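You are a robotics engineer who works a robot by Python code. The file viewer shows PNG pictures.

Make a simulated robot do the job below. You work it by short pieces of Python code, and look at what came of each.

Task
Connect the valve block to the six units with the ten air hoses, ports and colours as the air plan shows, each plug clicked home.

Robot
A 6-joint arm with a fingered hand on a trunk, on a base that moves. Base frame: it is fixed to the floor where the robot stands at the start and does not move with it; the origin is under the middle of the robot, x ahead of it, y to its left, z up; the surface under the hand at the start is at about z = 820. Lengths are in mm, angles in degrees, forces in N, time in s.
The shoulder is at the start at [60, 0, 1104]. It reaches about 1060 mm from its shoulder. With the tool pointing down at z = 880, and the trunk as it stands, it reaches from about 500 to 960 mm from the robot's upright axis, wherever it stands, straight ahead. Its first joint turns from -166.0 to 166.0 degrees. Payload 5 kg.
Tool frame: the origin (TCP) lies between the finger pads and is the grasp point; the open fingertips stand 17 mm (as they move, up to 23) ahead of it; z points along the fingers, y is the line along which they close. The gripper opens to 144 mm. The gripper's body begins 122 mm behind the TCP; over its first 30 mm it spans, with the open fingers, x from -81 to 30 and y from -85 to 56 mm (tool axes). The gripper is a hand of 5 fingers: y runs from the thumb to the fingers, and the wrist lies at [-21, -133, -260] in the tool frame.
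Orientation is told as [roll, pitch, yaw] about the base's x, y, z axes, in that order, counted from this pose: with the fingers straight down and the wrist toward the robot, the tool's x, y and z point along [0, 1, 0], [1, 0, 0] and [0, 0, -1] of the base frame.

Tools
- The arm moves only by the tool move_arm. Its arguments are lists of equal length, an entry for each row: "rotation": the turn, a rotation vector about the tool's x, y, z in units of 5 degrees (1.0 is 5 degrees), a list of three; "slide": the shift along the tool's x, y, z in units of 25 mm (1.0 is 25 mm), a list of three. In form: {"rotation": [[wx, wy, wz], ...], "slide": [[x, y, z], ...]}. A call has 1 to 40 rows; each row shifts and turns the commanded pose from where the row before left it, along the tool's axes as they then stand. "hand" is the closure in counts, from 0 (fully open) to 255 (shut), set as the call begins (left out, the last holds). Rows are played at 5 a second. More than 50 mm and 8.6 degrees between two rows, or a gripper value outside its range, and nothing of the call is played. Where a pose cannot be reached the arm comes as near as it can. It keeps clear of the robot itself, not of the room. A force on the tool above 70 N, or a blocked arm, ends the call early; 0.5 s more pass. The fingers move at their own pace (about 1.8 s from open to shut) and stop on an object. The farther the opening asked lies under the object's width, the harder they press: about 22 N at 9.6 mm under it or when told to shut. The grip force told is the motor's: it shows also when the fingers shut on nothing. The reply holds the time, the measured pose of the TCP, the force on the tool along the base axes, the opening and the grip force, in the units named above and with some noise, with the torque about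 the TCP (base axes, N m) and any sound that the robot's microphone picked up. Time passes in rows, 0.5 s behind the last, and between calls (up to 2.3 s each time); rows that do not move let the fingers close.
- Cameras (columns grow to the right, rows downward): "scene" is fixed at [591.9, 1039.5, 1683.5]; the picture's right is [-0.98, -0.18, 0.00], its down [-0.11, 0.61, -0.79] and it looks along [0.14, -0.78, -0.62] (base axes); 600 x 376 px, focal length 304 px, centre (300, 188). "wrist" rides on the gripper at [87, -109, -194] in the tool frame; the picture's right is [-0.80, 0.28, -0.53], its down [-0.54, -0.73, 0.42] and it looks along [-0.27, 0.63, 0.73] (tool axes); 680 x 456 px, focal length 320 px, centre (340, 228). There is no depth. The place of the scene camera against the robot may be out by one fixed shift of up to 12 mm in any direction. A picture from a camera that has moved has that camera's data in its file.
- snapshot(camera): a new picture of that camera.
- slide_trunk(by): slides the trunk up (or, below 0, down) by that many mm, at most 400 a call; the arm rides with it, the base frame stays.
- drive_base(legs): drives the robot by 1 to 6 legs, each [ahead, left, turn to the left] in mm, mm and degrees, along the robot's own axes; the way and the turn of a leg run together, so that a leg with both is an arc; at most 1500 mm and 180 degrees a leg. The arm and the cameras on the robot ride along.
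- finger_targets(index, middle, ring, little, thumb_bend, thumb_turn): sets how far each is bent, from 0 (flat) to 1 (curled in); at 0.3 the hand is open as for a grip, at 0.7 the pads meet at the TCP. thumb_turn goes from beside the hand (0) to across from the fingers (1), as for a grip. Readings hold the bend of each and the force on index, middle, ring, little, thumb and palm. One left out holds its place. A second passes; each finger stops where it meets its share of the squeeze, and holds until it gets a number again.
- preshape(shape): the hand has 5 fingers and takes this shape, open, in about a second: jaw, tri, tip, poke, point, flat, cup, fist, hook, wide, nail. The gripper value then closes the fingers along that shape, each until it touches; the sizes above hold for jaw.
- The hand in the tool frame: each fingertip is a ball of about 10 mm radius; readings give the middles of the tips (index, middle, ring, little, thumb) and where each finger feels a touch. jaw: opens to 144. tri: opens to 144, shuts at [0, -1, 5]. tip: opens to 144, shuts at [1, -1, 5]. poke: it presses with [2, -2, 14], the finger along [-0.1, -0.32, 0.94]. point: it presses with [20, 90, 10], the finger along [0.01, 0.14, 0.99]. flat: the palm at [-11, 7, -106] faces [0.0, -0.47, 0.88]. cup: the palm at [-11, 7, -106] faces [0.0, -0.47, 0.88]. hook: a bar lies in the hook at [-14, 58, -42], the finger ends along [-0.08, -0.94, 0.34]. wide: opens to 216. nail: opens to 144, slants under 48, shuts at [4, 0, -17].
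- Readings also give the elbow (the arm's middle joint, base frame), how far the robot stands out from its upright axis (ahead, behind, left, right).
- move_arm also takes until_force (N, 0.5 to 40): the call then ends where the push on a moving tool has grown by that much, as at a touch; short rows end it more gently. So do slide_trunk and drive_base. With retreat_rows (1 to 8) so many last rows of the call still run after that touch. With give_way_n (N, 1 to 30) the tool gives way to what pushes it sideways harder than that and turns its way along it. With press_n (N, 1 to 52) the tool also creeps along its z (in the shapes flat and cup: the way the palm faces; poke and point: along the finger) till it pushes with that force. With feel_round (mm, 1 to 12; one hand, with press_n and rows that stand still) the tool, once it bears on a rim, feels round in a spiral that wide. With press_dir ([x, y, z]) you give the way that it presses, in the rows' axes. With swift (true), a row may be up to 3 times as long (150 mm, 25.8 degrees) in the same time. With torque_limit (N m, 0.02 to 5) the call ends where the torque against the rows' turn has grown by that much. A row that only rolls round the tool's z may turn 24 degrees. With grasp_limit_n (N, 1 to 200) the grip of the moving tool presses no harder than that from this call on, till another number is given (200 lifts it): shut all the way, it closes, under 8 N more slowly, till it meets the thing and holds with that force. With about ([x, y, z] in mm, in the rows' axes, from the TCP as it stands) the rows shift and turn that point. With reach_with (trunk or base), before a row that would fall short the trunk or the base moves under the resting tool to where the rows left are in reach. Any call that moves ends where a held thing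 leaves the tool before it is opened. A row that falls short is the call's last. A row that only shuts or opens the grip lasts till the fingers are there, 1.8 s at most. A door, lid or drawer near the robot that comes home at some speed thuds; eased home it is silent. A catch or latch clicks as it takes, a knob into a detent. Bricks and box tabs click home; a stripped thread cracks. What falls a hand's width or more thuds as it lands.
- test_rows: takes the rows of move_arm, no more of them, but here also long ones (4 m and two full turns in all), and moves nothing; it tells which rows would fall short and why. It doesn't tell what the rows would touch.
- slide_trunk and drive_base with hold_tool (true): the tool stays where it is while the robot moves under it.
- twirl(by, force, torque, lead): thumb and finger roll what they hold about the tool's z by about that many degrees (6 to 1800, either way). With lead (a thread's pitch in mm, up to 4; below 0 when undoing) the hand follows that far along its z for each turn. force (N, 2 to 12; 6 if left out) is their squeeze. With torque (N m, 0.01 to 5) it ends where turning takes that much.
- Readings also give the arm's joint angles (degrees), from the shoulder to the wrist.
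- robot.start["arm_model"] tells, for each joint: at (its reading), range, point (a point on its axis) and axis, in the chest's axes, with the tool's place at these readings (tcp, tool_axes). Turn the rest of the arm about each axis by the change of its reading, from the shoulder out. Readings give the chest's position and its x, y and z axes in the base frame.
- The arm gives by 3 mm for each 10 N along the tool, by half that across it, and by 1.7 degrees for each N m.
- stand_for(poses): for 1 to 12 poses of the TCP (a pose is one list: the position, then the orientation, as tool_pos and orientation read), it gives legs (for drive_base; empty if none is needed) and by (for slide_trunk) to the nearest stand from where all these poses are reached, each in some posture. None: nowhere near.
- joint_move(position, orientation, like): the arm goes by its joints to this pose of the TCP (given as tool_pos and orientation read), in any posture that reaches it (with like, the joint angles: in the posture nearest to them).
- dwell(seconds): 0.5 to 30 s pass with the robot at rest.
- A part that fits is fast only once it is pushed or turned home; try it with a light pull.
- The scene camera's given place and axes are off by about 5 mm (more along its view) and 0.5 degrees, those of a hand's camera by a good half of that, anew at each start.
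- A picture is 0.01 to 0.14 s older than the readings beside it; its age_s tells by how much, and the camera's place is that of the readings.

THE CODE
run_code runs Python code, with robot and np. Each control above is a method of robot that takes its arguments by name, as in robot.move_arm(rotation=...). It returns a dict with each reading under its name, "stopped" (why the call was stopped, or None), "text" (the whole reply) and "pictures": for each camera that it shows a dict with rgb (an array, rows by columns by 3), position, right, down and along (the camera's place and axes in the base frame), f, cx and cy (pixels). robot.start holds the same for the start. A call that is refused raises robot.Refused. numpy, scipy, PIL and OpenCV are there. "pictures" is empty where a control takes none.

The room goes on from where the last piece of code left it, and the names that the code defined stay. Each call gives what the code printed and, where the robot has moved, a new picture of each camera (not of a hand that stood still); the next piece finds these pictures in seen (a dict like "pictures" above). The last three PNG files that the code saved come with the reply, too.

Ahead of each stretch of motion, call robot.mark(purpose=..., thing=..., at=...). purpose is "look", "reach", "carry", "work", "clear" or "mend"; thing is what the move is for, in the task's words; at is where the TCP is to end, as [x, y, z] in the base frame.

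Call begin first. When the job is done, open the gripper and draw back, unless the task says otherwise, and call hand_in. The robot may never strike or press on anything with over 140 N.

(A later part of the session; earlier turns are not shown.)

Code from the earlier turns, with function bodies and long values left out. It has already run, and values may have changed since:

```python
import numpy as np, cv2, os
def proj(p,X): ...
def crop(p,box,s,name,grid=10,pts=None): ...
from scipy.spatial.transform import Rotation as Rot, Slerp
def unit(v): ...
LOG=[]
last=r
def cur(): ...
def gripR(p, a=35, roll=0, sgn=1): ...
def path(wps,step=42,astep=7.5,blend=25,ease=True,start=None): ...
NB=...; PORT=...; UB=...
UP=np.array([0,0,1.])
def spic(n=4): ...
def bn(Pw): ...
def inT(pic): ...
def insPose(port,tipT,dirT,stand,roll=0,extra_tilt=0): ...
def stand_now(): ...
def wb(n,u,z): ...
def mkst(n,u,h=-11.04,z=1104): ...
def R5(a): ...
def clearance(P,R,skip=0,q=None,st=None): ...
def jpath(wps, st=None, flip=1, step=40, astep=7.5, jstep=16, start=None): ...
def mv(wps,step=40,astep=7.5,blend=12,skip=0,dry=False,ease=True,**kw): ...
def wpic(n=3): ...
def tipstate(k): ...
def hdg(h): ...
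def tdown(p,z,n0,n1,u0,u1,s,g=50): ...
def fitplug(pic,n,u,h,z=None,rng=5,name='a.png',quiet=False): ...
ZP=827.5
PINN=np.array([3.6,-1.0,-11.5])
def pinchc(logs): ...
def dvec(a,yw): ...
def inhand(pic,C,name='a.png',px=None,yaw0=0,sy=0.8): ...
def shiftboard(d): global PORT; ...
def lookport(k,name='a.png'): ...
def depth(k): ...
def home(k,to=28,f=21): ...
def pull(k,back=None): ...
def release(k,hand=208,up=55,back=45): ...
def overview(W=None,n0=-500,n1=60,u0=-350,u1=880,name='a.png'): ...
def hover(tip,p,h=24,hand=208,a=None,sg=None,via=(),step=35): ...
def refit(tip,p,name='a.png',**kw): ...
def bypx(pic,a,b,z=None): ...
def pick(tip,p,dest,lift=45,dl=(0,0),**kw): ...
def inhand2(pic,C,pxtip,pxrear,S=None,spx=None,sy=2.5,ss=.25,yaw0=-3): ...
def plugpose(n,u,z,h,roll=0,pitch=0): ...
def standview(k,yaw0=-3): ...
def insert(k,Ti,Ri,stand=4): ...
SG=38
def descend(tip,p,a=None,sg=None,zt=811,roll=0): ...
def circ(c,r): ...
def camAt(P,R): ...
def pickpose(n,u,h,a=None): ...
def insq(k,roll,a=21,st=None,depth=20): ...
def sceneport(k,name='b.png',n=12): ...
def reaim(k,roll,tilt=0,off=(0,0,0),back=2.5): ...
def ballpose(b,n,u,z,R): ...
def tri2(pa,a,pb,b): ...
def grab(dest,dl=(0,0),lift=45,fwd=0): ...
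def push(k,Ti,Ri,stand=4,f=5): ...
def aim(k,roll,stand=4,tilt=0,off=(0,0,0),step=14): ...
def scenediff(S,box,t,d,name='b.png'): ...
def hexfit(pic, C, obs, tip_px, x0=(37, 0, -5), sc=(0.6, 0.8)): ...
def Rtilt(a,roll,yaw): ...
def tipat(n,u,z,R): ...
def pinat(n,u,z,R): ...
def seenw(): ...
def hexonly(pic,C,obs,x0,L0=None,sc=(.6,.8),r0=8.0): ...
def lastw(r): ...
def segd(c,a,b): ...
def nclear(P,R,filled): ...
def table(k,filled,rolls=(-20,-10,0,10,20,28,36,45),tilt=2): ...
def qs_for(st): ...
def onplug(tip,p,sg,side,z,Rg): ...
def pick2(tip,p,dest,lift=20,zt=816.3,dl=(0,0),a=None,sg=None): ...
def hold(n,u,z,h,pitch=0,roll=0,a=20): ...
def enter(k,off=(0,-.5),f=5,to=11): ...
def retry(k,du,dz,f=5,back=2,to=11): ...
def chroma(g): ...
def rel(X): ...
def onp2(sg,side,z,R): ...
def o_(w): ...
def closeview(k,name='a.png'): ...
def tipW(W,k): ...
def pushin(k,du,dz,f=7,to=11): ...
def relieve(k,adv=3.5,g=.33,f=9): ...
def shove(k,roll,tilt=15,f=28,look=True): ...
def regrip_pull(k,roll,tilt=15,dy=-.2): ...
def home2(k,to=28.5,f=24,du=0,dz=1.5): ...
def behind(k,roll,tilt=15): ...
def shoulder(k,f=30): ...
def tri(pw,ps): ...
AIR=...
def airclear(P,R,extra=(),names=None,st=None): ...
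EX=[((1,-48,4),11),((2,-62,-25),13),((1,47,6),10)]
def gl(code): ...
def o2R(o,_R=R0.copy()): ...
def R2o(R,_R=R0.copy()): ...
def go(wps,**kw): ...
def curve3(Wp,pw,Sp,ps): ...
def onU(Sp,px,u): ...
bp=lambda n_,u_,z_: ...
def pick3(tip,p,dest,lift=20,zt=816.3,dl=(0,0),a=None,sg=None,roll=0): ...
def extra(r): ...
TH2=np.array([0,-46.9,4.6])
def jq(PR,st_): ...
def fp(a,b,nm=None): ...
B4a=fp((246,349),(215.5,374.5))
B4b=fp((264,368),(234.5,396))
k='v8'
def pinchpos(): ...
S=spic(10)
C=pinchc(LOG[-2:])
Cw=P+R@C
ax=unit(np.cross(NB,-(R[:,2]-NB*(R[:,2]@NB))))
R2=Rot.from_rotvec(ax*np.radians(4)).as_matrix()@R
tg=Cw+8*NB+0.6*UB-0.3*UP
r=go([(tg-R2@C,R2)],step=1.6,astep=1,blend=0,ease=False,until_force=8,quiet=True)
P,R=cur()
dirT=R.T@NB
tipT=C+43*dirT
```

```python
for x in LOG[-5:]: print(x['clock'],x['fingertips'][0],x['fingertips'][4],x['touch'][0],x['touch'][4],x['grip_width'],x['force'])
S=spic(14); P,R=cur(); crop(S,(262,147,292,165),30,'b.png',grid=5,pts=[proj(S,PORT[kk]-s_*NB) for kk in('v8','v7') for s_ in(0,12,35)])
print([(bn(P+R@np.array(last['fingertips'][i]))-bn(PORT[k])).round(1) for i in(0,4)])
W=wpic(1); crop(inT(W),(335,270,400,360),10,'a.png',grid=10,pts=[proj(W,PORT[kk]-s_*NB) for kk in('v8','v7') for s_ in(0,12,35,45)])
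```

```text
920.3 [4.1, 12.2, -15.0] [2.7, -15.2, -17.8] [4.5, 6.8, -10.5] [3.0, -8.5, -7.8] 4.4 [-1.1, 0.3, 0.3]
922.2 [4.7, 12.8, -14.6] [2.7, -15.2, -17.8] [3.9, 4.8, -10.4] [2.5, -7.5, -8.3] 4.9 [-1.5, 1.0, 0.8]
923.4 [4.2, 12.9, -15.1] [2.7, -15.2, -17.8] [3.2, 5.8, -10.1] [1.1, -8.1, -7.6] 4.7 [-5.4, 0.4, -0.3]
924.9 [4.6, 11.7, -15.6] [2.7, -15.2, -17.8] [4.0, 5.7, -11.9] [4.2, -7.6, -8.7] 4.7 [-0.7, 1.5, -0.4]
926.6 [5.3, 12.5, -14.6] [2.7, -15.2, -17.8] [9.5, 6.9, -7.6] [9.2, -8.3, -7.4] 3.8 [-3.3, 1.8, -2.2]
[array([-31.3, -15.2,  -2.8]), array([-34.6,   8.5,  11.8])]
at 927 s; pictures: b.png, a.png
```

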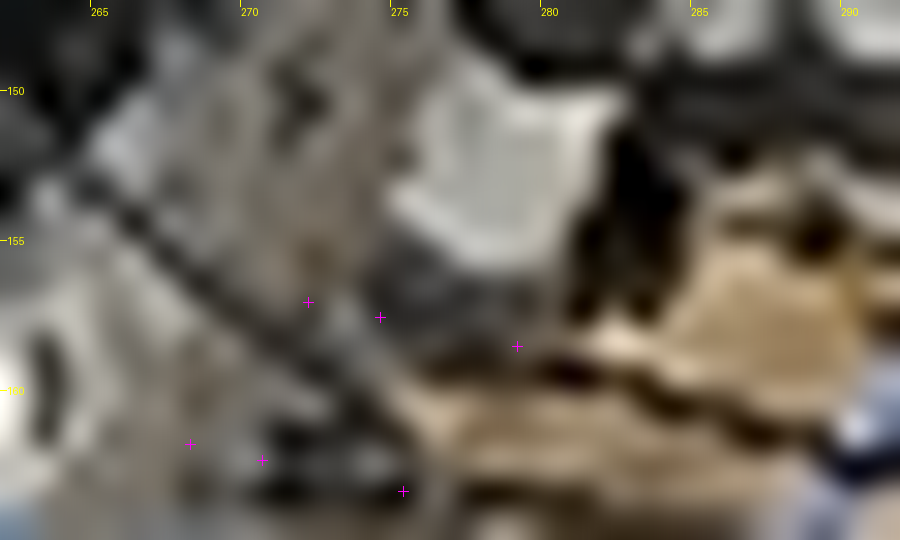

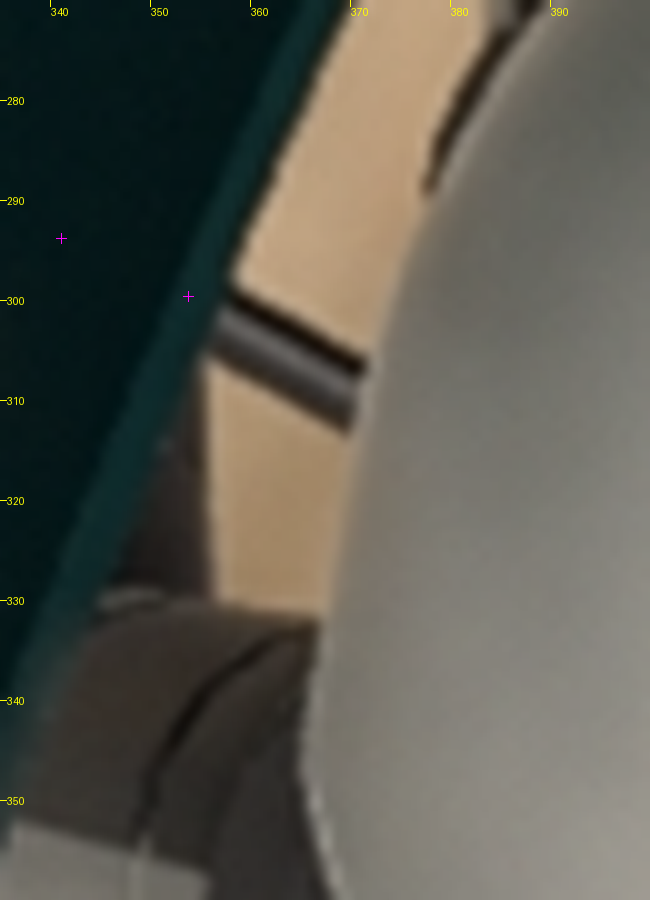

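```python
s=home2(k,to=27,f=22,dz=1.0); print('snap',s,pinchpos(),last['grip_width'])
```

```text
>> heard: snap
   tip [20.2 -0.6 -0.9] F [-16.8   1.   -0.9]
[22.7, 0.0, 0.0, 0.0, 24.0, 0.0] [[6.0, 7.2, -7.4], None, None, None, [3.5, -8.0, -10.4]]
snap True [-21.1  -0.9  -1.3] 3.9
at 928 s; pictures: scene, wrist
```

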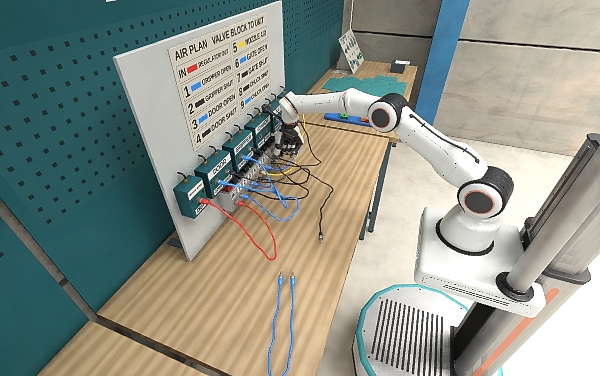

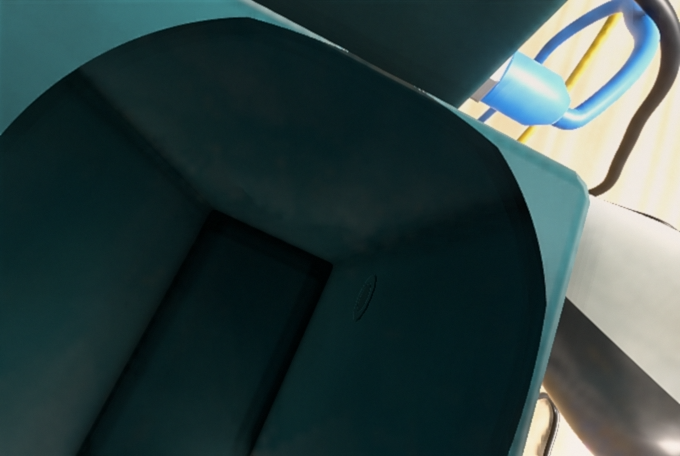

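```python
ok=pull(k); print(last['finger forces'],last['touch'],last['grip_width'])
if ok:
    wp=release(k,up=50,back=75)
    r=go(wp,step=25,blend=10,quiet=True); print(bn(cur()[0]),r['force'])
S=spic(10); tdown(S,826,-500,60,-150,650,1.8).save('b.png')
```

```text
tip [17.7  0.6 -0.8] F [ 5.3 -0.8 -3.2]
   pull holds 5.3
[24.0, 0.0, 0.1, 0.1, 21.8, 0.0] [[8.2, 5.6, -8.2], None, None, None, [5.0, -8.6, -9.7]] 4.8
   open 10.0 [0.0, 0.0, 0.0, 0.0, 0.1, 0.1] [-0.2, 0.6, 0.4]
[-104.72   23.6   952.6 ] [-1.1, 0.1, -0.2]
at 932 s; pictures: scene, wrist, b.png
```

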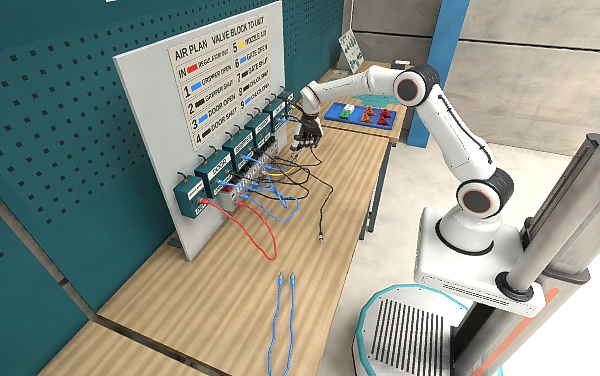

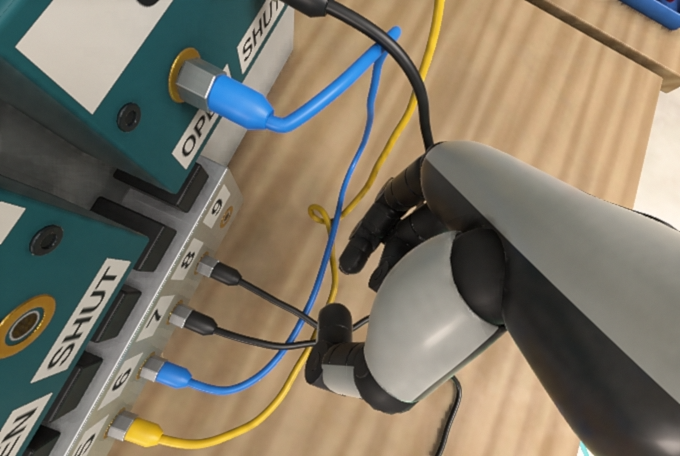

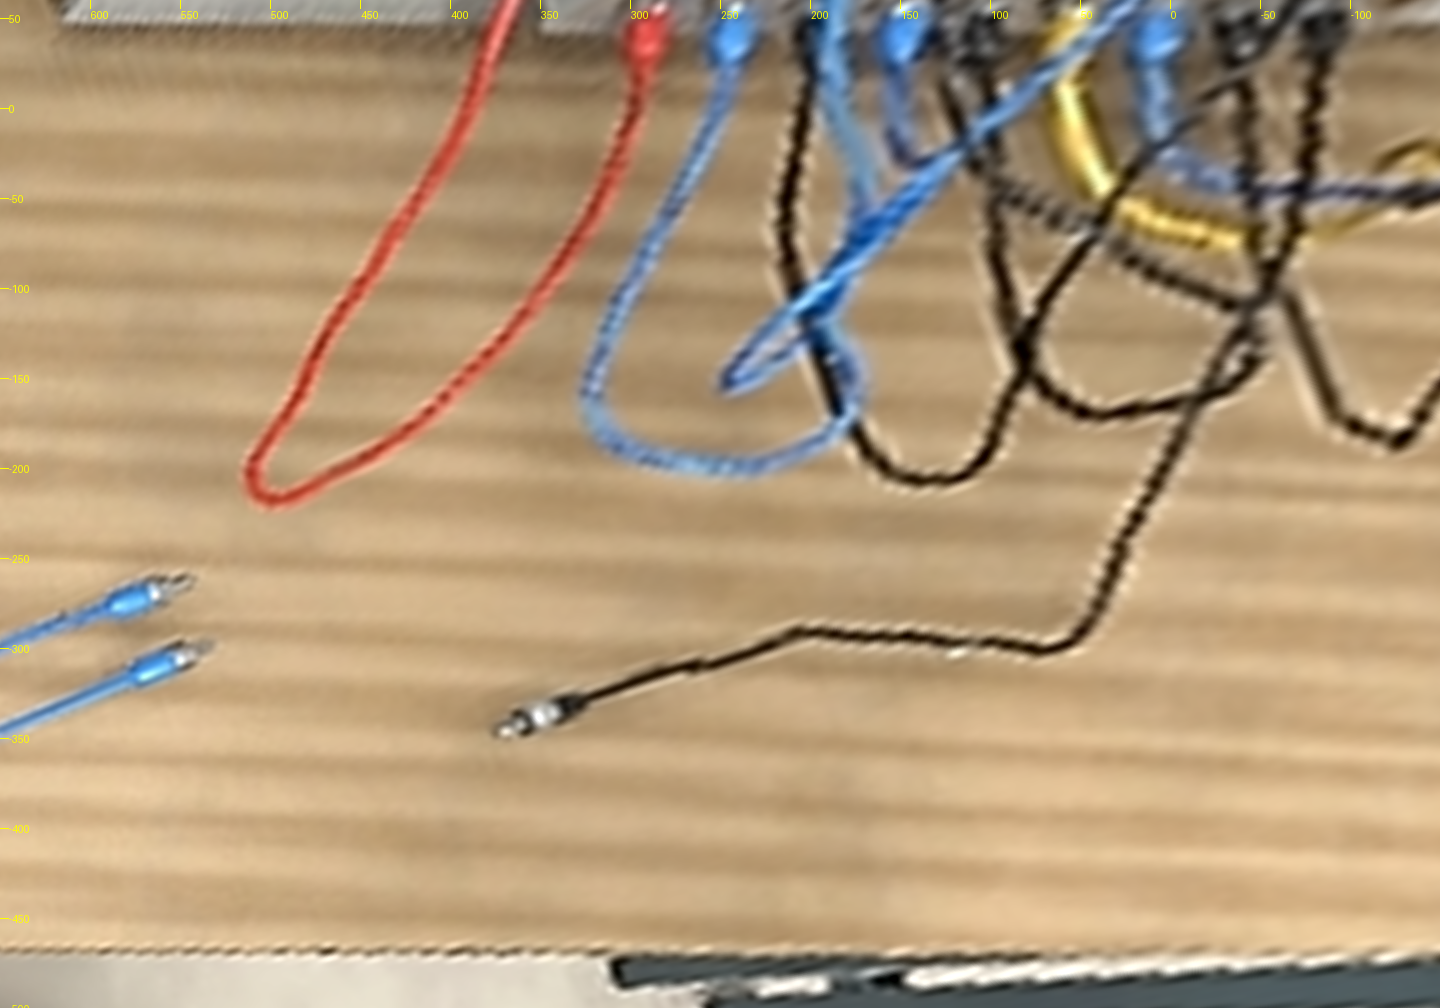

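```python
AIR['K2']=[(-35,234,1071),(-150,232,1060),(-240,230,1030),(-235,225,990),(-200,220,950),(-50,294,915)]
AIR['K3']=[(-35,394,1071),(-150,300,990),(-215,230,930),(-233,202,900),(-200,215,895),(-50,210,915)]
AIR['B3']=[(-35,335,916),(-130,370,905),(-215,400,895),(-240,350,895),(-225,290,910),(-190,300,960)]
k='chS'
tip,p=fitplug(S,-337,350,110,name=None)
Rg=gripR(p,20); T=tip-SG*p-Rg@PINN
wps_=[o_(hold(-230,50,1060,12,0,14,a=16)),o_(hold(-345,190,1080,65,0,0,a=18)),o_(hold(-350,320,960,104,0,0,a=20)),(T+[0,0,50],Rg,'o'),(T+[0,0,24],Rg)]
for P_,R_ in path(jpath(wps_),36,7.5,30,True): print(bn(P_).round(0),jq((P_,R_),stand_now()),min(v for v in airclear(P_,R_).values() if True)[0] if False else {a_:v[0] for a_,v in airclear(P_,R_).items() if v[0]<40})
print(mv(wps_,step=36,blend=30,dry=True))
```

```text
plug middle n,u,heading [-334.7  350.2  120.4] score 10.77
[-120.   27.  964.] [23, 77, -24, 56, 63] {'B1': 31, 'Y': 33}
[-148.   33.  986.] [23, 86, -25, 52, 63] {}
[-176.   39. 1007.] [23, 93, -27, 49, 63] {}
[-204.   46. 1028.] [23, 100, -28, 47, 62] {}
[-232.   58. 1046.] [24, 105, -26, 44, 56] {}
[-251.   75. 1053.] [25, 109, -19, 42, 44] {}
[-265.   92. 1055.] [26, 113, -11, 40, 31] {}
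[-279.  109. 1058.] [27, 116, -3, 38, 18] {}
[-294.  128. 1060.] [28, 120, 6, 36, 5] {}
[-309.  146. 1063.] [28, 125, 14, 34, -8] {}
[-325.  166. 1066.] [28, 130, 22, 32, -20] {}
[-337.  188. 1061.] [27, 134, 30, 31, -33] {}
[-344.  212. 1048.] [26, 136, 36, 32, -45] {}
[-346.  235. 1027.] [25, 136, 41, 35, -56] {}
[-346.  260. 1004.] [23, 136, 47, 37, -68] {}
[-347.  285.  981.] [22, 136, 53, 39, -81] {'K2': 38}
[-346.  308.  955.] [20, 135, 59, 41, -93] {'K2': 38}
[-342.  325.  924.] [18, 133, 62, 43, -104] {'K2': 36}
[-335.  334.  890.] [17, 129, 63, 45, -112] {'K2': 33, 'B3': 35}
[-328.  341.  855.] [16, 126, 63, 47, -118] {'B3': 11}
[-328.  341.  839.] [16, 125, 66, 46, -121] {'B3': 14}
CHECK True 21 rows; qmin [  16.  -11.    0.   77.  -28.   31. -121.] qmax [ 28.  39.   0. 136.  66.  56.  63.] dq 13.0 clear (np.float64(24.3), ('table', 1)) row 20
True
at 932 s; pictures: scene, wrist
```

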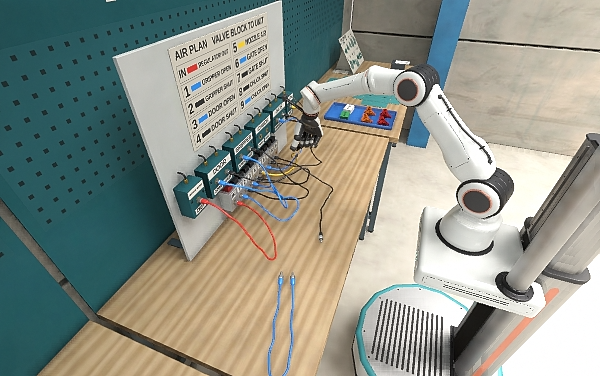

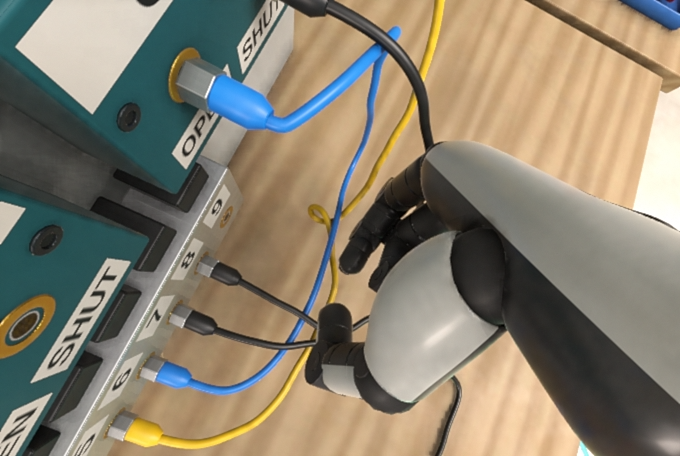

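```python
p=hdg(111); tip=wb(-336,351,ZP)+26*p
Rg=gripR(p,20); T=tip-SG*p-Rg@PINN
wps_[-2:]=[(T+[0,0,50],Rg,'o'),(T+[0,0,24],Rg)]
robot.mark(purpose='reach',thing='loose black hose plug',at=T.round().tolist())
r=mv(wps_,step=36,blend=30,hand=208,still=1,quiet=True); print(r['force'])
W,tip,p=refit(tip,p)
```

```text
CHECK True 21 rows; qmin [  16.  -11.    0.   77.  -28.   31. -123.] qmax [ 28.  39.   0. 136.  79.  56.  63.] dq 13.0 clear (np.float64(24.3), ('table', 1)) row 20
[0.7, -0.1, -0.3]
plug middle n,u,heading [-339.2  355.7  107.8] score 10.74
at 937 s; pictures: scene, wrist, a.png
```

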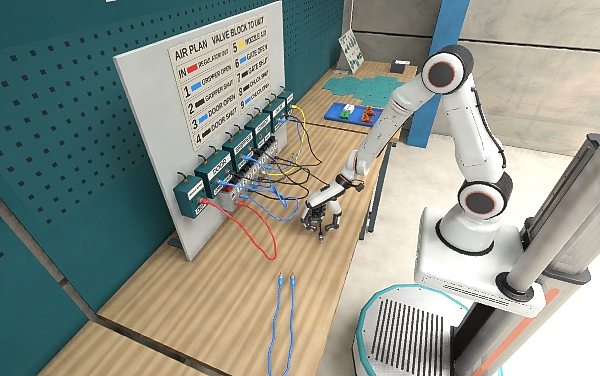

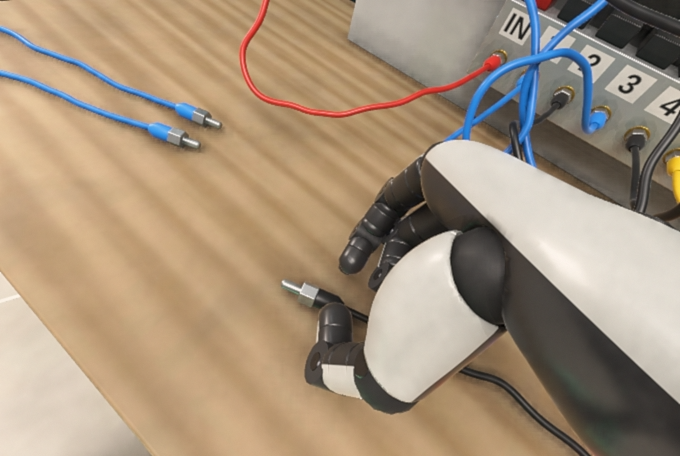

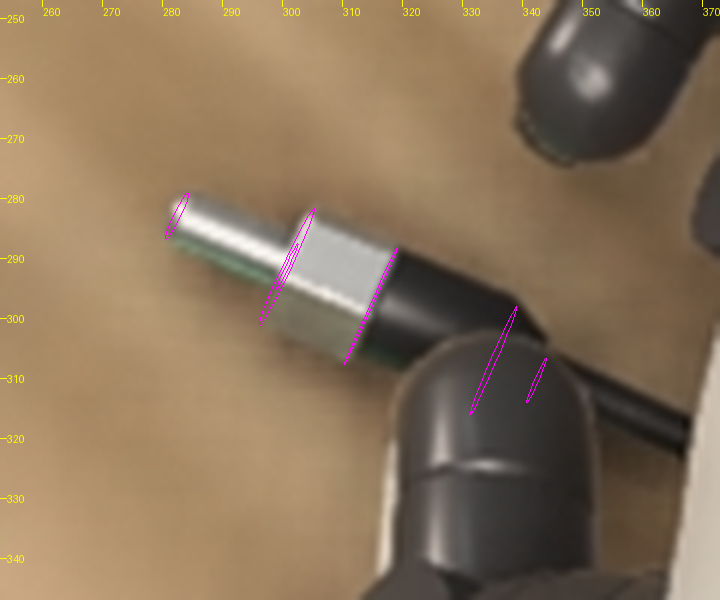

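```python
r=pick3(tip,p,'chS',lift=24,zt=816.5,dl=(-4,-6),a=20,sg=37)
if r: W=wpic(2); t_,d_=inhand(W,pinchc(LOG[-1:]),yaw0=0)
```

```text
down [-0.28  0.02  0.9 ] [-0.7, -1.2, -0.1] [0.0, 0.0, 0.0, 0.0, 0.0, 0.0]
shut 817.1 6.3 [19.7, 0.0, 0.0, 0.0, 20.5, 0.0] [[1.7, 5.1, -11.7], None, None, None, [4.7, -9.1, -11.0]]
up 6.2 [19.4, 0.1, 0.0, 0.0, 20.2, 0.1] [[2.4, 5.2, -10.2], None, None, None, [4.2, -9.3, -10.6]]
in hand: tip [38.8 -2.1 -2.4] station,angle,yaw,dy,dz [36.4 12.1  0.1 -0.1  0.4] C [  3.3  -2.1 -10.4] score 8.62 px [291.5 271.7] [356.7 302.8]
at 943 s; pictures: scene, wrist, a.png
```

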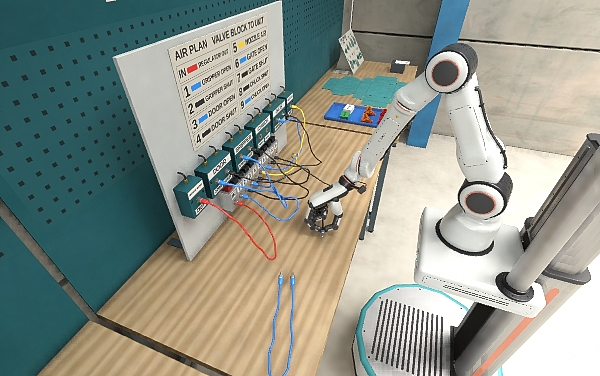

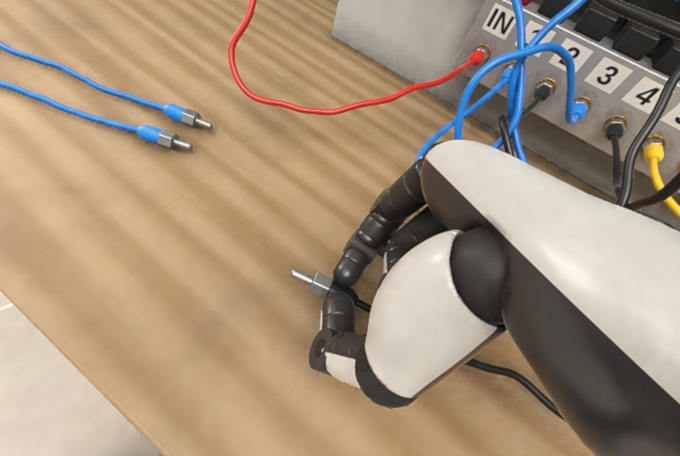

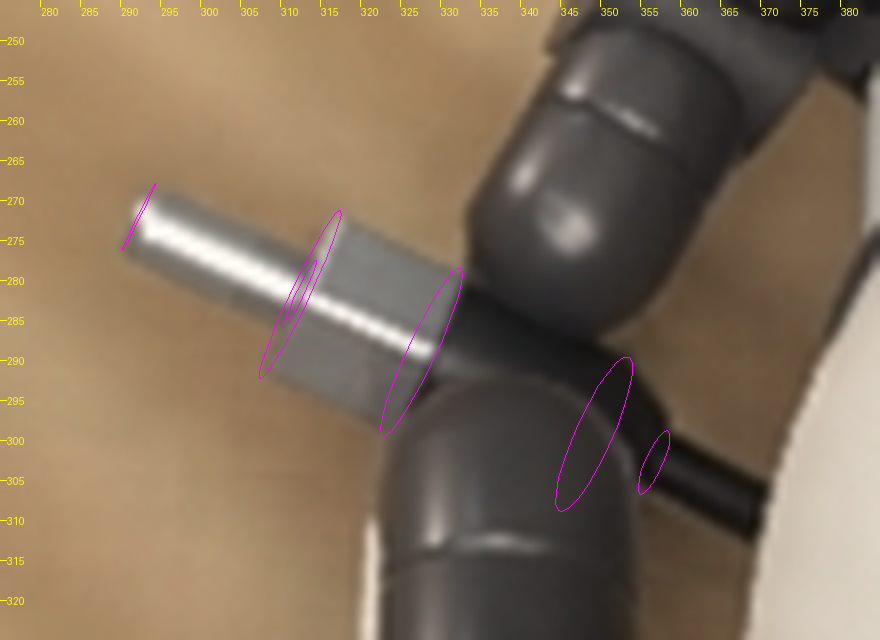

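```python
tipT,dirT=t_,d_
for ro in(5,12,20): print(ro,jq(insPose(PORT[k],tipT,dirT,-30,ro,3),stand_now()),nclear(*insPose(PORT[k],tipT,dirT,-22,ro,3),['gaO','grS']),clearance(*insPose(PORT[k],tipT,dirT,-22,ro,3),2))
roll=12
Ti,Ri=insPose(PORT[k],tipT,dirT,28,roll,3)
wps_=[o_(hold(-355,300,935,100,5,0,a=17)),o_(hold(-350,170,1060,58,6,0,a=15)),o_(hold(-225,88,1085,8,2,9,a=15)),(Ti,Ri,'o')]
print([min(v[0] for v in airclear(P_,R_).values()) for P_,R_ in path(jpath(wps_),32,6,30,True)])
if mv(wps_,step=32,astep=6,blend=30,dry=True):
    r=mv(wps_,step=32,astep=6,blend=30,still=1,quiet=True); print(r['force'],r['finger forces'],r['touch'],r['grip_width'])
    out=standview(k,yaw0=0)
```

```text
5 [9, 49, -54, 77, 74] ((32, 'gaO', 4), (39, 'gaO', 4)) (np.float64(3.9), ('units', 3))
12 [12, 44, -47, 80, 68] ((24, 'gaO', 4), (31, 'gaO', 4)) (np.float64(3.9), ('units', 3))
20 [14, 38, -39, 85, 61] ((16, 'gaO', 4), (23, 'gaO', 4)) (np.float64(3.9), ('units', 3))
[32, 50, 53, 48, 45, 40, 48, 67, 82, 99, 108, 109, 108, 107, 108, 106, 106, 108, 109, 107, 105, 104, 80, 54, 44]
CHECK True 25 rows; qmin [  13.  -11.    0.   67.  -45.   27. -122.] qmax [ 30.  38.   0. 138.  82.  69.  79.] dq 13.0 clear (np.float64(40.3), ('table', 1)) row 0
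CHECK True 25 rows; qmin [  13.  -11.    0.   67.  -45.   27. -122.] qmax [ 30.  38.   0. 138.  82.  69.  79.] dq 13.0 clear (np.float64(40.3), ('table', 1)) row 0
[0.7, -0.5, -1.0] [19.5, 0.1, 0.1, 0.1, 19.5, 0.1] [[0.6, 5.2, -9.9], None, None, None, [3.3, -9.4, -10.6]] 6.0
    chO [-0.5 -1. ] 0.81    chS [-0.5 -0.3] 0.66
board offset [ 0.6 -0.3 -0.7]
in hand: tip [38.7 -2.2 -2.3] station,angle,yaw,dy,dz [37.6 11.2  0.2 -0.2  0.6] C [  2.   -2.1 -10.2] score 7.39 px [291.5 271.8] [356.3 303.4]
scene box (261, 123, 291, 139) x25; model tip at [303. 204.]
at 948 s; pictures: scene, wrist, a.png, b.png
```

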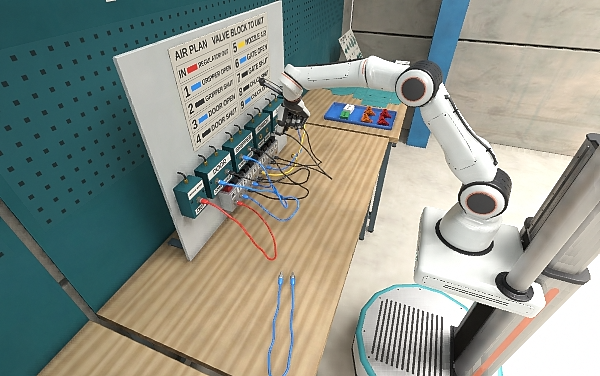

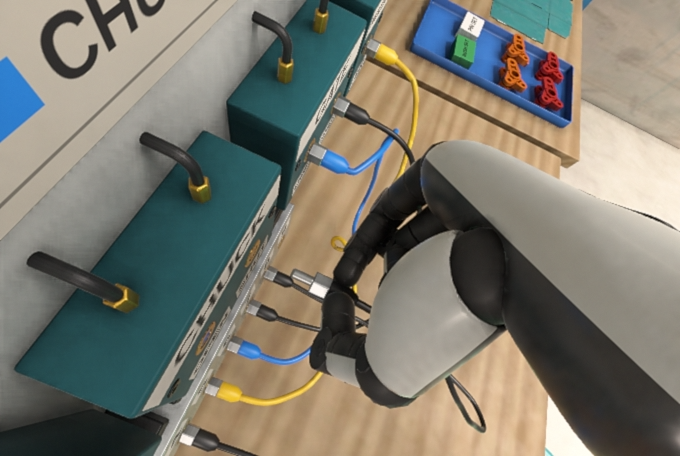

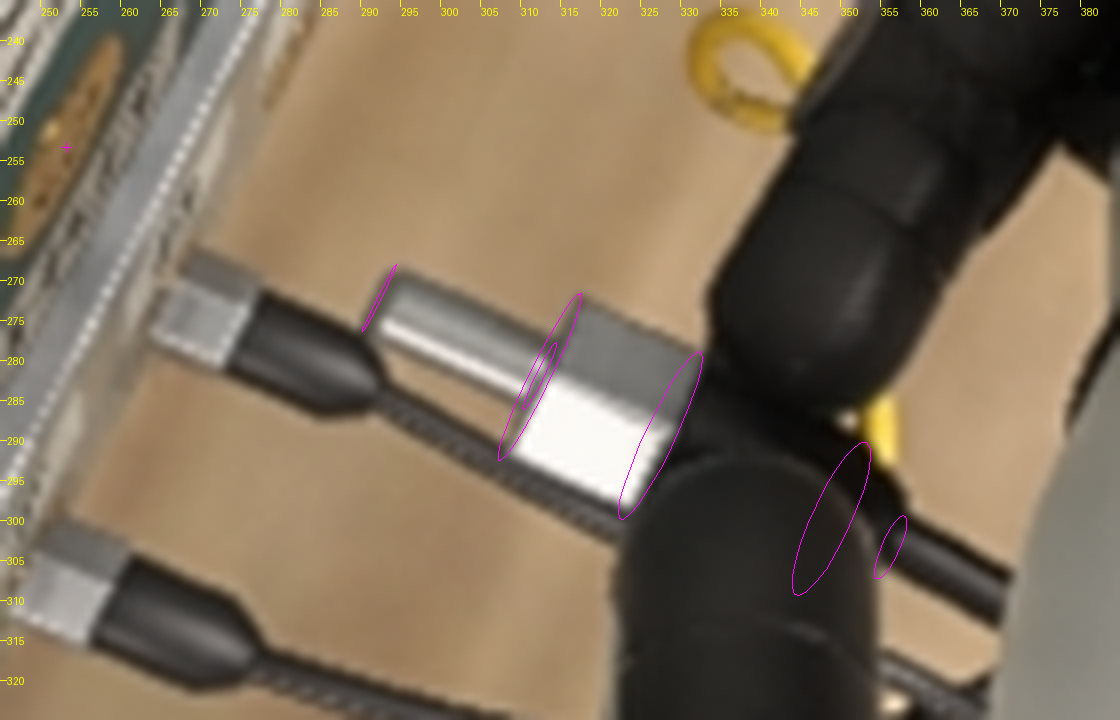

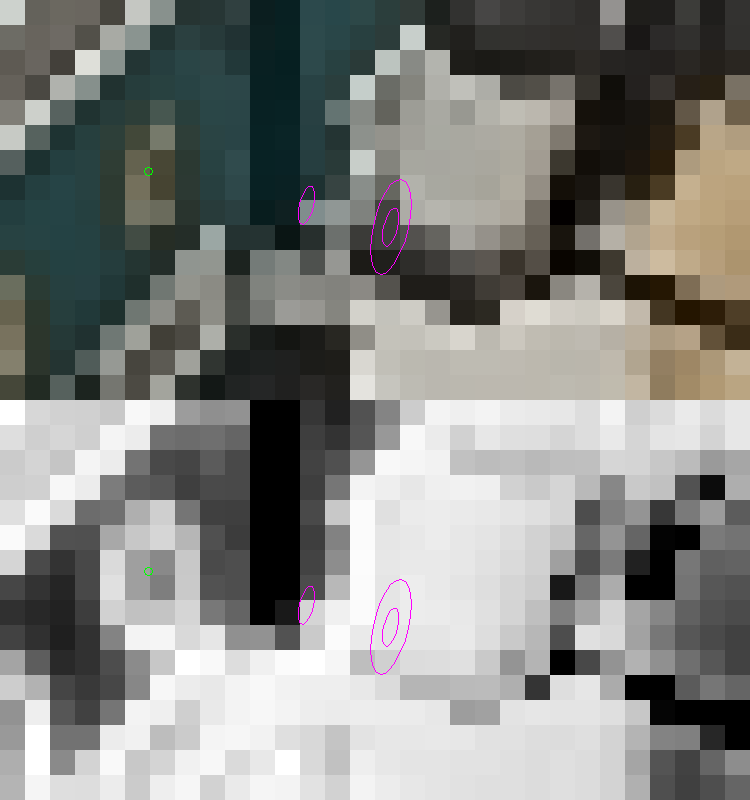

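```python
tipT=(t_+out[4])/2; dirT=dvec(11.5,0.1); shiftboard(out[3]*.5)
aim(k,roll,5,3,(0,0,-.7))
W=closeview(k); print(tipW(W,k))
```

```text
clear at depth (np.float64(4.7), ('units', 3))
   tip [-4.9  0.2 -1.7] F [ 0.4 -0.8 -0.2]
[-4.97  0.84 -0.71]
at 949 s; pictures: scene, wrist, a.png
```

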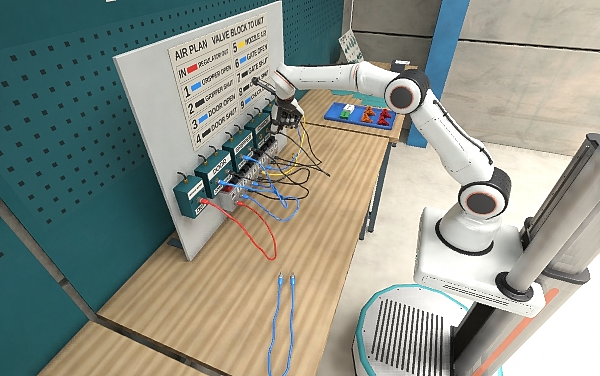

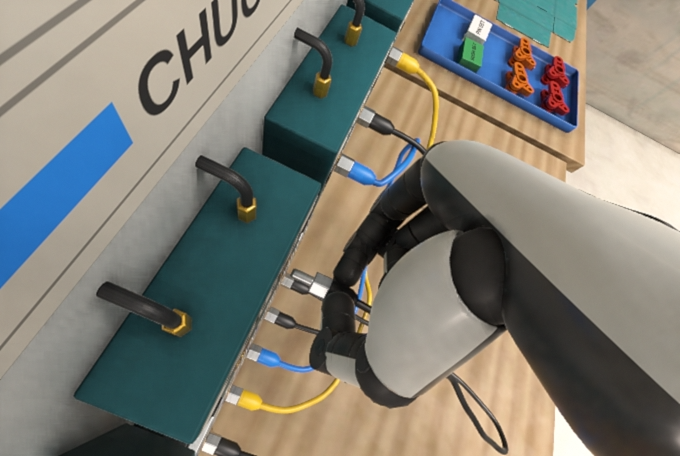

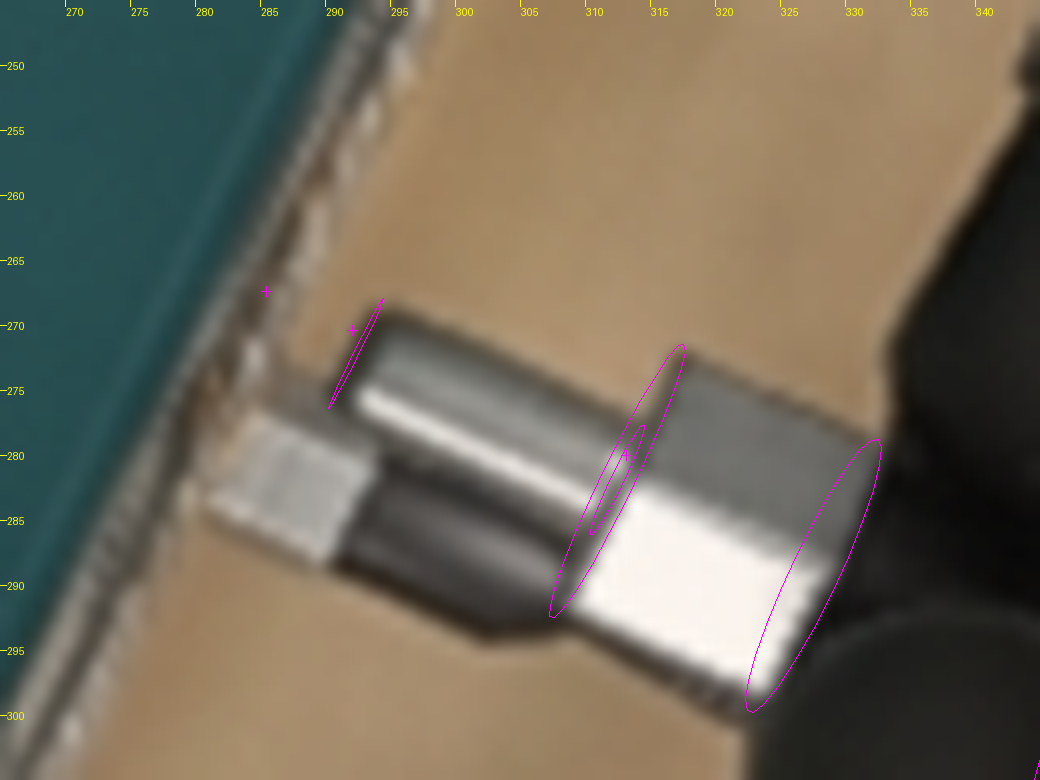

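```python
ok=pushin(k,-0.9,0.3); print(ok,last['finger forces'],last['touch'])
if ok:
    s=home2(k,to=28,f=22,dz=1.0); print('snap',s)
```

```text
>> stopped in row 6: the force on the tool changed by as much as was asked; the commanded pose now lies on the row's line, as far along as the tool got
   tip [ 2.3 -0.7 -1.9] F [-0.5  0.7 -0.6]
False [20.2, 0.0, 0.0, 0.0, 20.1, 0.1] [[2.7, 4.9, -9.7], None, None, None, [0.5, -8.7, -9.9]]
at 951 s; pictures: scene, wrist
```

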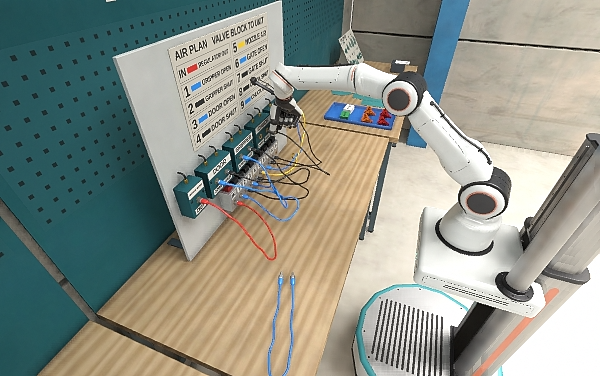

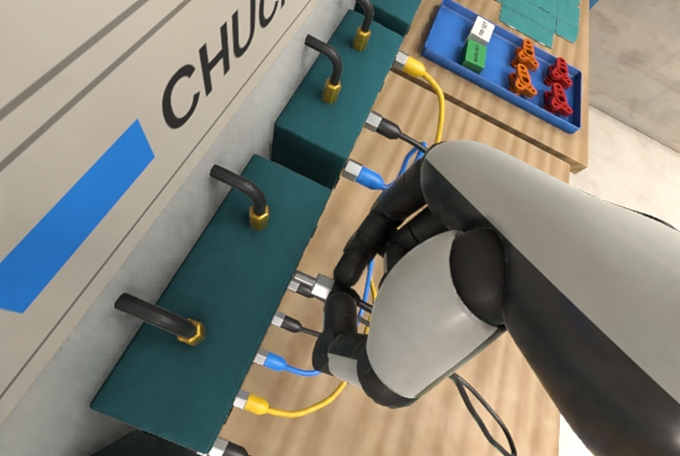

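```python
W=closeview(k); print(tipW(W,k)); t2_,d2_=inhand(W,pinchc(LOG[-1:]),name=None,yaw0=0)
S=spic(14); P,R=cur(); crop(S,(257,121,282,137),36,'b.png',grid=5,pts=[proj(S,PORT[k]),proj(S,P+R@(tipT-16*dirT))])
```

```text
[ 1.61 -0.33 -1.22]
in hand: tip [37.4 -2.2 -1.7] station,angle,yaw,dy,dz [36.7 11.4  0.1 -0.3  0.8] C [ 1.6 -1.9 -9.8] score 7.29 px [292.7 273.1] [357.4 304.3]
at 951 s; pictures: a.png, b.png
```

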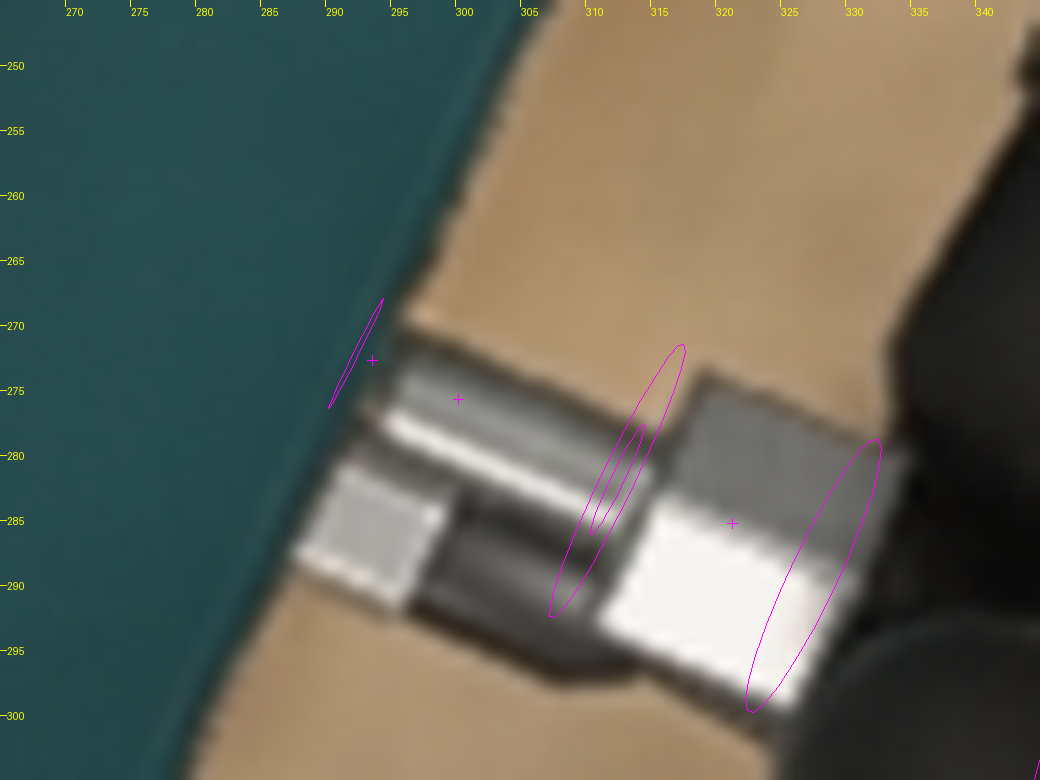

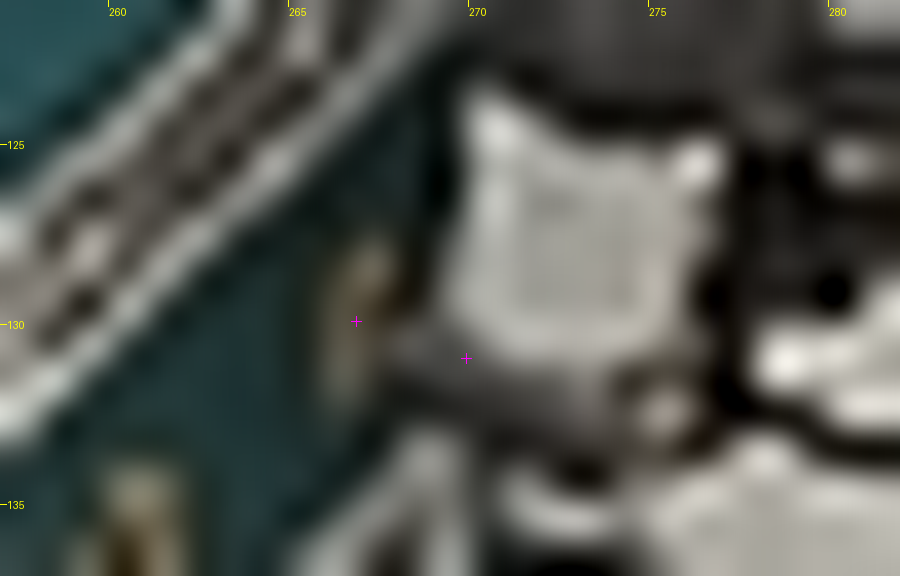

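```python
tipT=np.array([37.2,-2.1,-1.5]); dirT=dvec(13,0)
r=retry(k,-0.1,1.9,f=6,back=1.5,to=11); print(r['finger forces'],r['touch'])
if depth(k)>5.5:
    s=home2(k,to=27,f=22,dz=1.0); print('snap',s)
```

```text
tip [10.6  0.5 -2.8] F [-4.6  1.3  0.7]
[20.4, 0.1, 0.0, 0.1, 20.9, 0.0] [[1.9, 5.3, -9.4], None, None, None, [1.6, -9.1, -10.1]]
   >> heard: snap
   tip [22.3  0.5 -0.6] F [-15.5   0.3   0.6]
[20.1, 0.0, 0.1, 0.0, 22.4, 0.1] [[5.0, 5.2, -9.4], None, None, None, [-2.1, -10.2, -10.6]]
snap True
at 956 s; pictures: scene, wrist
```

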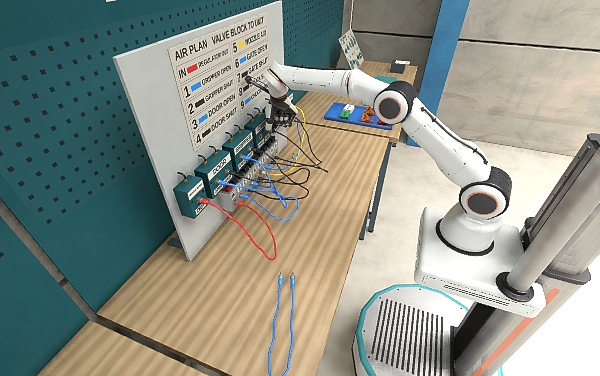

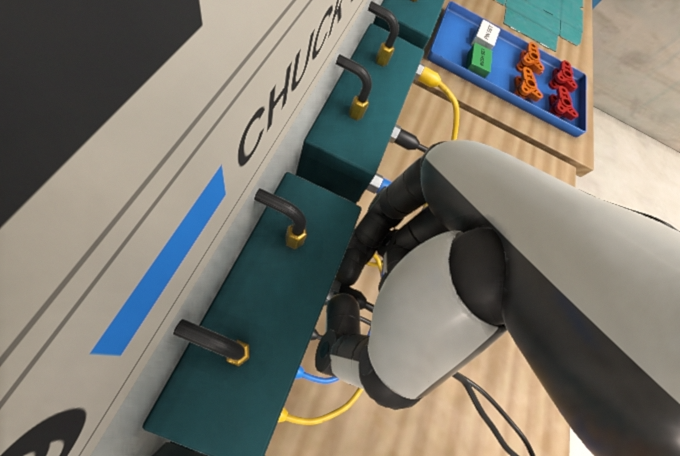

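```python
ok=pull(k)
if ok:
    wp=release(k,up=50,back=70)
    r=go(wp,step=25,blend=10,quiet=True); print(bn(cur()[0]),r['force'])
tT,dT=np.array([39,-2,-1.]),dvec(13,0)
I9=insPose(PORT['v9'],tT,dT,-28,25,2); IO=insPose(PORT['chO'],tT,dT,-28,-12,2)
for bn_,bu in((-855,300),(-855,450),(-811,450),(-811,560),(-840,200),(-840,250),(-811,200),(-811,250)):
    st_=mkst(bn_,bu,z=1138)
    print(bn_,bu,'sweep',jq(ballpose(TH2,-262,602,834.8,gripR(hdg(-70),15,-7)),st_),'pick',jq(pickpose(-308,558.6,-70.6,20),st_),'v9',jq(I9,st_),'loose',[jq(pickpose(-350,u_,h_,20),st_) for u_,h_ in((280,95),(330,110))],'chO',jq(IO,st_))
```

```text
tip [18.4  0.6 -2. ] F [ 9.2 -2.7 -0.2]
   pull holds 9.2
   open 10.8 [0.0, 0.0, 0.0, 0.1, 0.0, 0.0] [0.6, -0.1, 0.9]
[ -91.06   64.53 1105.3 ] [-0.3, 0.6, 0.0]
-855 300 sweep [-35, 38, -63, 150, 137] pick [-36, 56, -47, 122, 163] v9 [22, 34, -29, 73, 59] loose [[25, 135, 95, 39, -133], [19, 131, 81, 42, -129]] chO [-1, 56, -77, 82, 89]
-855 450 sweep [-24, 69, -51, 121, 149] pick [-25, 80, -45, 103, 166] v9 None loose [[43, 120, 65, 47, -122], [37, 118, 55, 52, -123]] chO [11, 51, -72, 72, 82]
-811 450 sweep [-26, 80, -45, 113, 156] pick [-27, 90, -41, 97, 171] v9 None loose [[47, 126, 65, 48, -127], [41, 124, 55, 52, -129]] chO [12, 67, -74, 67, 90]
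-811 560 sweep [-16, 90, -48, 105, 154] pick [-17, 99, -45, 89, 169] v9 None loose [[56, 110, 48, 56, -120], [51, 109, 40, 61, -125]] chO [21, 56, -69, 62, 81]
-840 200 sweep None pick [-43, 23, -64, 152, 147] v9 [15, 58, -28, 62, 72] loose [[9, 142, 119, 37, -143], [5, 137, 103, 38, -135]] chO [-9, 59, -79, 90, 92]
-840 250 sweep None pick [-40, 47, -49, 129, 162] v9 [18, 52, -27, 64, 67] loose [[18, 140, 107, 39, -140], [13, 135, 92, 40, -134]] chO [-5, 61, -78, 85, 92]
-811 200 sweep None pick [-44, 41, -49, 134, 162] v9 [15, 67, -27, 56, 74] loose [[10, 147, 121, 39, -147], [5, 141, 105, 39, -140]] chO [-10, 68, -79, 87, 96]
-811 250 sweep [-40, 41, -57, 147, 145] pick [-42, 57, -43, 121, 167] v9 [19, 62, -26, 58, 69] loose [[20, 145, 108, 40, -144], [14, 140, 94, 41, -138]] chO [-5, 70, -78, 82, 96]
at 959 s; pictures: scene, wrist
```

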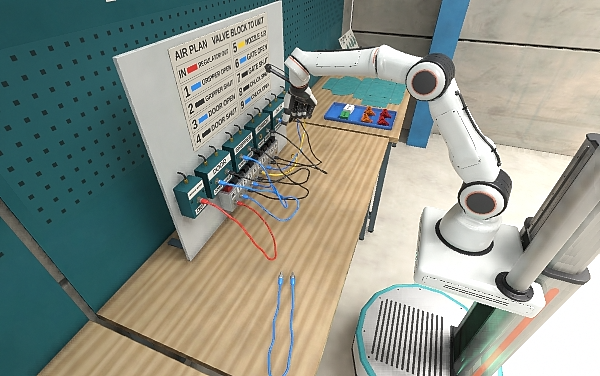

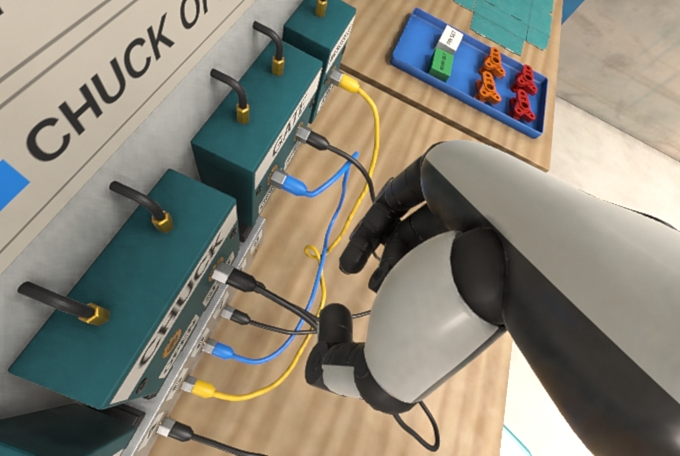

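```python
COL='blue'; k='v9'
AIR['K4']=[(-35,74,1071),(-130,70,1030),(-230,65,940),(-285,65,890),(-200,55,905),(-35,42,916)]
S=spic(8)
pa,pb=B4a[1],B4b[1]; ra=B4a[0]-52*pa; rb=B4b[0]-52*pb; gap=bn((ra+rb)/2); print(bn(ra),bn(rb),gap)
side=np.cross(UP,pa); endp=bn(wb(*gap)+56*side+7*pa); print(endp)
for h_ in(-70,-55,-45):
    Rs=gripR(hdg(h_),15,-8)
    print(h_,[(jq(ballpose(TH2,g_[0],g_[1],834.8,Rs),stand_now()),airclear(*ballpose(TH2,g_[0],g_[1],834.8,Rs),extra=EX,names=['R'])['R']) for g_ in(gap,endp)])
Rs=gripR(hdg(-58),15,-8)
wps_=[o_(hold(-280,140,1135,-10,0,5,a=15)),o_(hold(-360,450,1060,-40,0,-4,a=15)),o_(ballpose(TH2,gap[0]-12,gap[1]-8,915,Rs)),ballpose(TH2,gap[0],gap[1],856,Rs)]
print([min(v[0] for v in airclear(P_,R_,extra=EX).values()) for P_,R_ in path(jpath(wps_),40,7.5,40,True)])
print(mv(wps_,blend=40,dry=True))
```

```text
[-281.76  597.11  827.5 ] [-317.33  583.31  827.5 ] [-299.54  590.21  827.5 ]
[-244.5   602.65  827.5 ]
-70 [([-36, 56, -50, 134, 150], (55, 17)), (None, (35, 17))]
-55 [([-39, 62, -55, 128, 144], (63, 5)), ([-37, 39, -71, 147, 126], (44, 1))]
-45 [([-41, 67, -57, 121, 142], (66, 5)), ([-39, 48, -68, 135, 129], (40, 1))]
[53, 61, 78, 89, 85, 79, 78, 86, 93, 106, 129, 159, 178, 155, 130, 103, 80, 66, 59, 59]
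CHECK True 20 rows; qmin [-38.   3.   0.  61. -63.  72.  72.] qmax [ 13.  61.   0. 110. -46. 133. 143.] dq 9.0 clear (np.float64(49.5), ('table', 1)) row 19
True
at 959 s; pictures: scene, wrist
```

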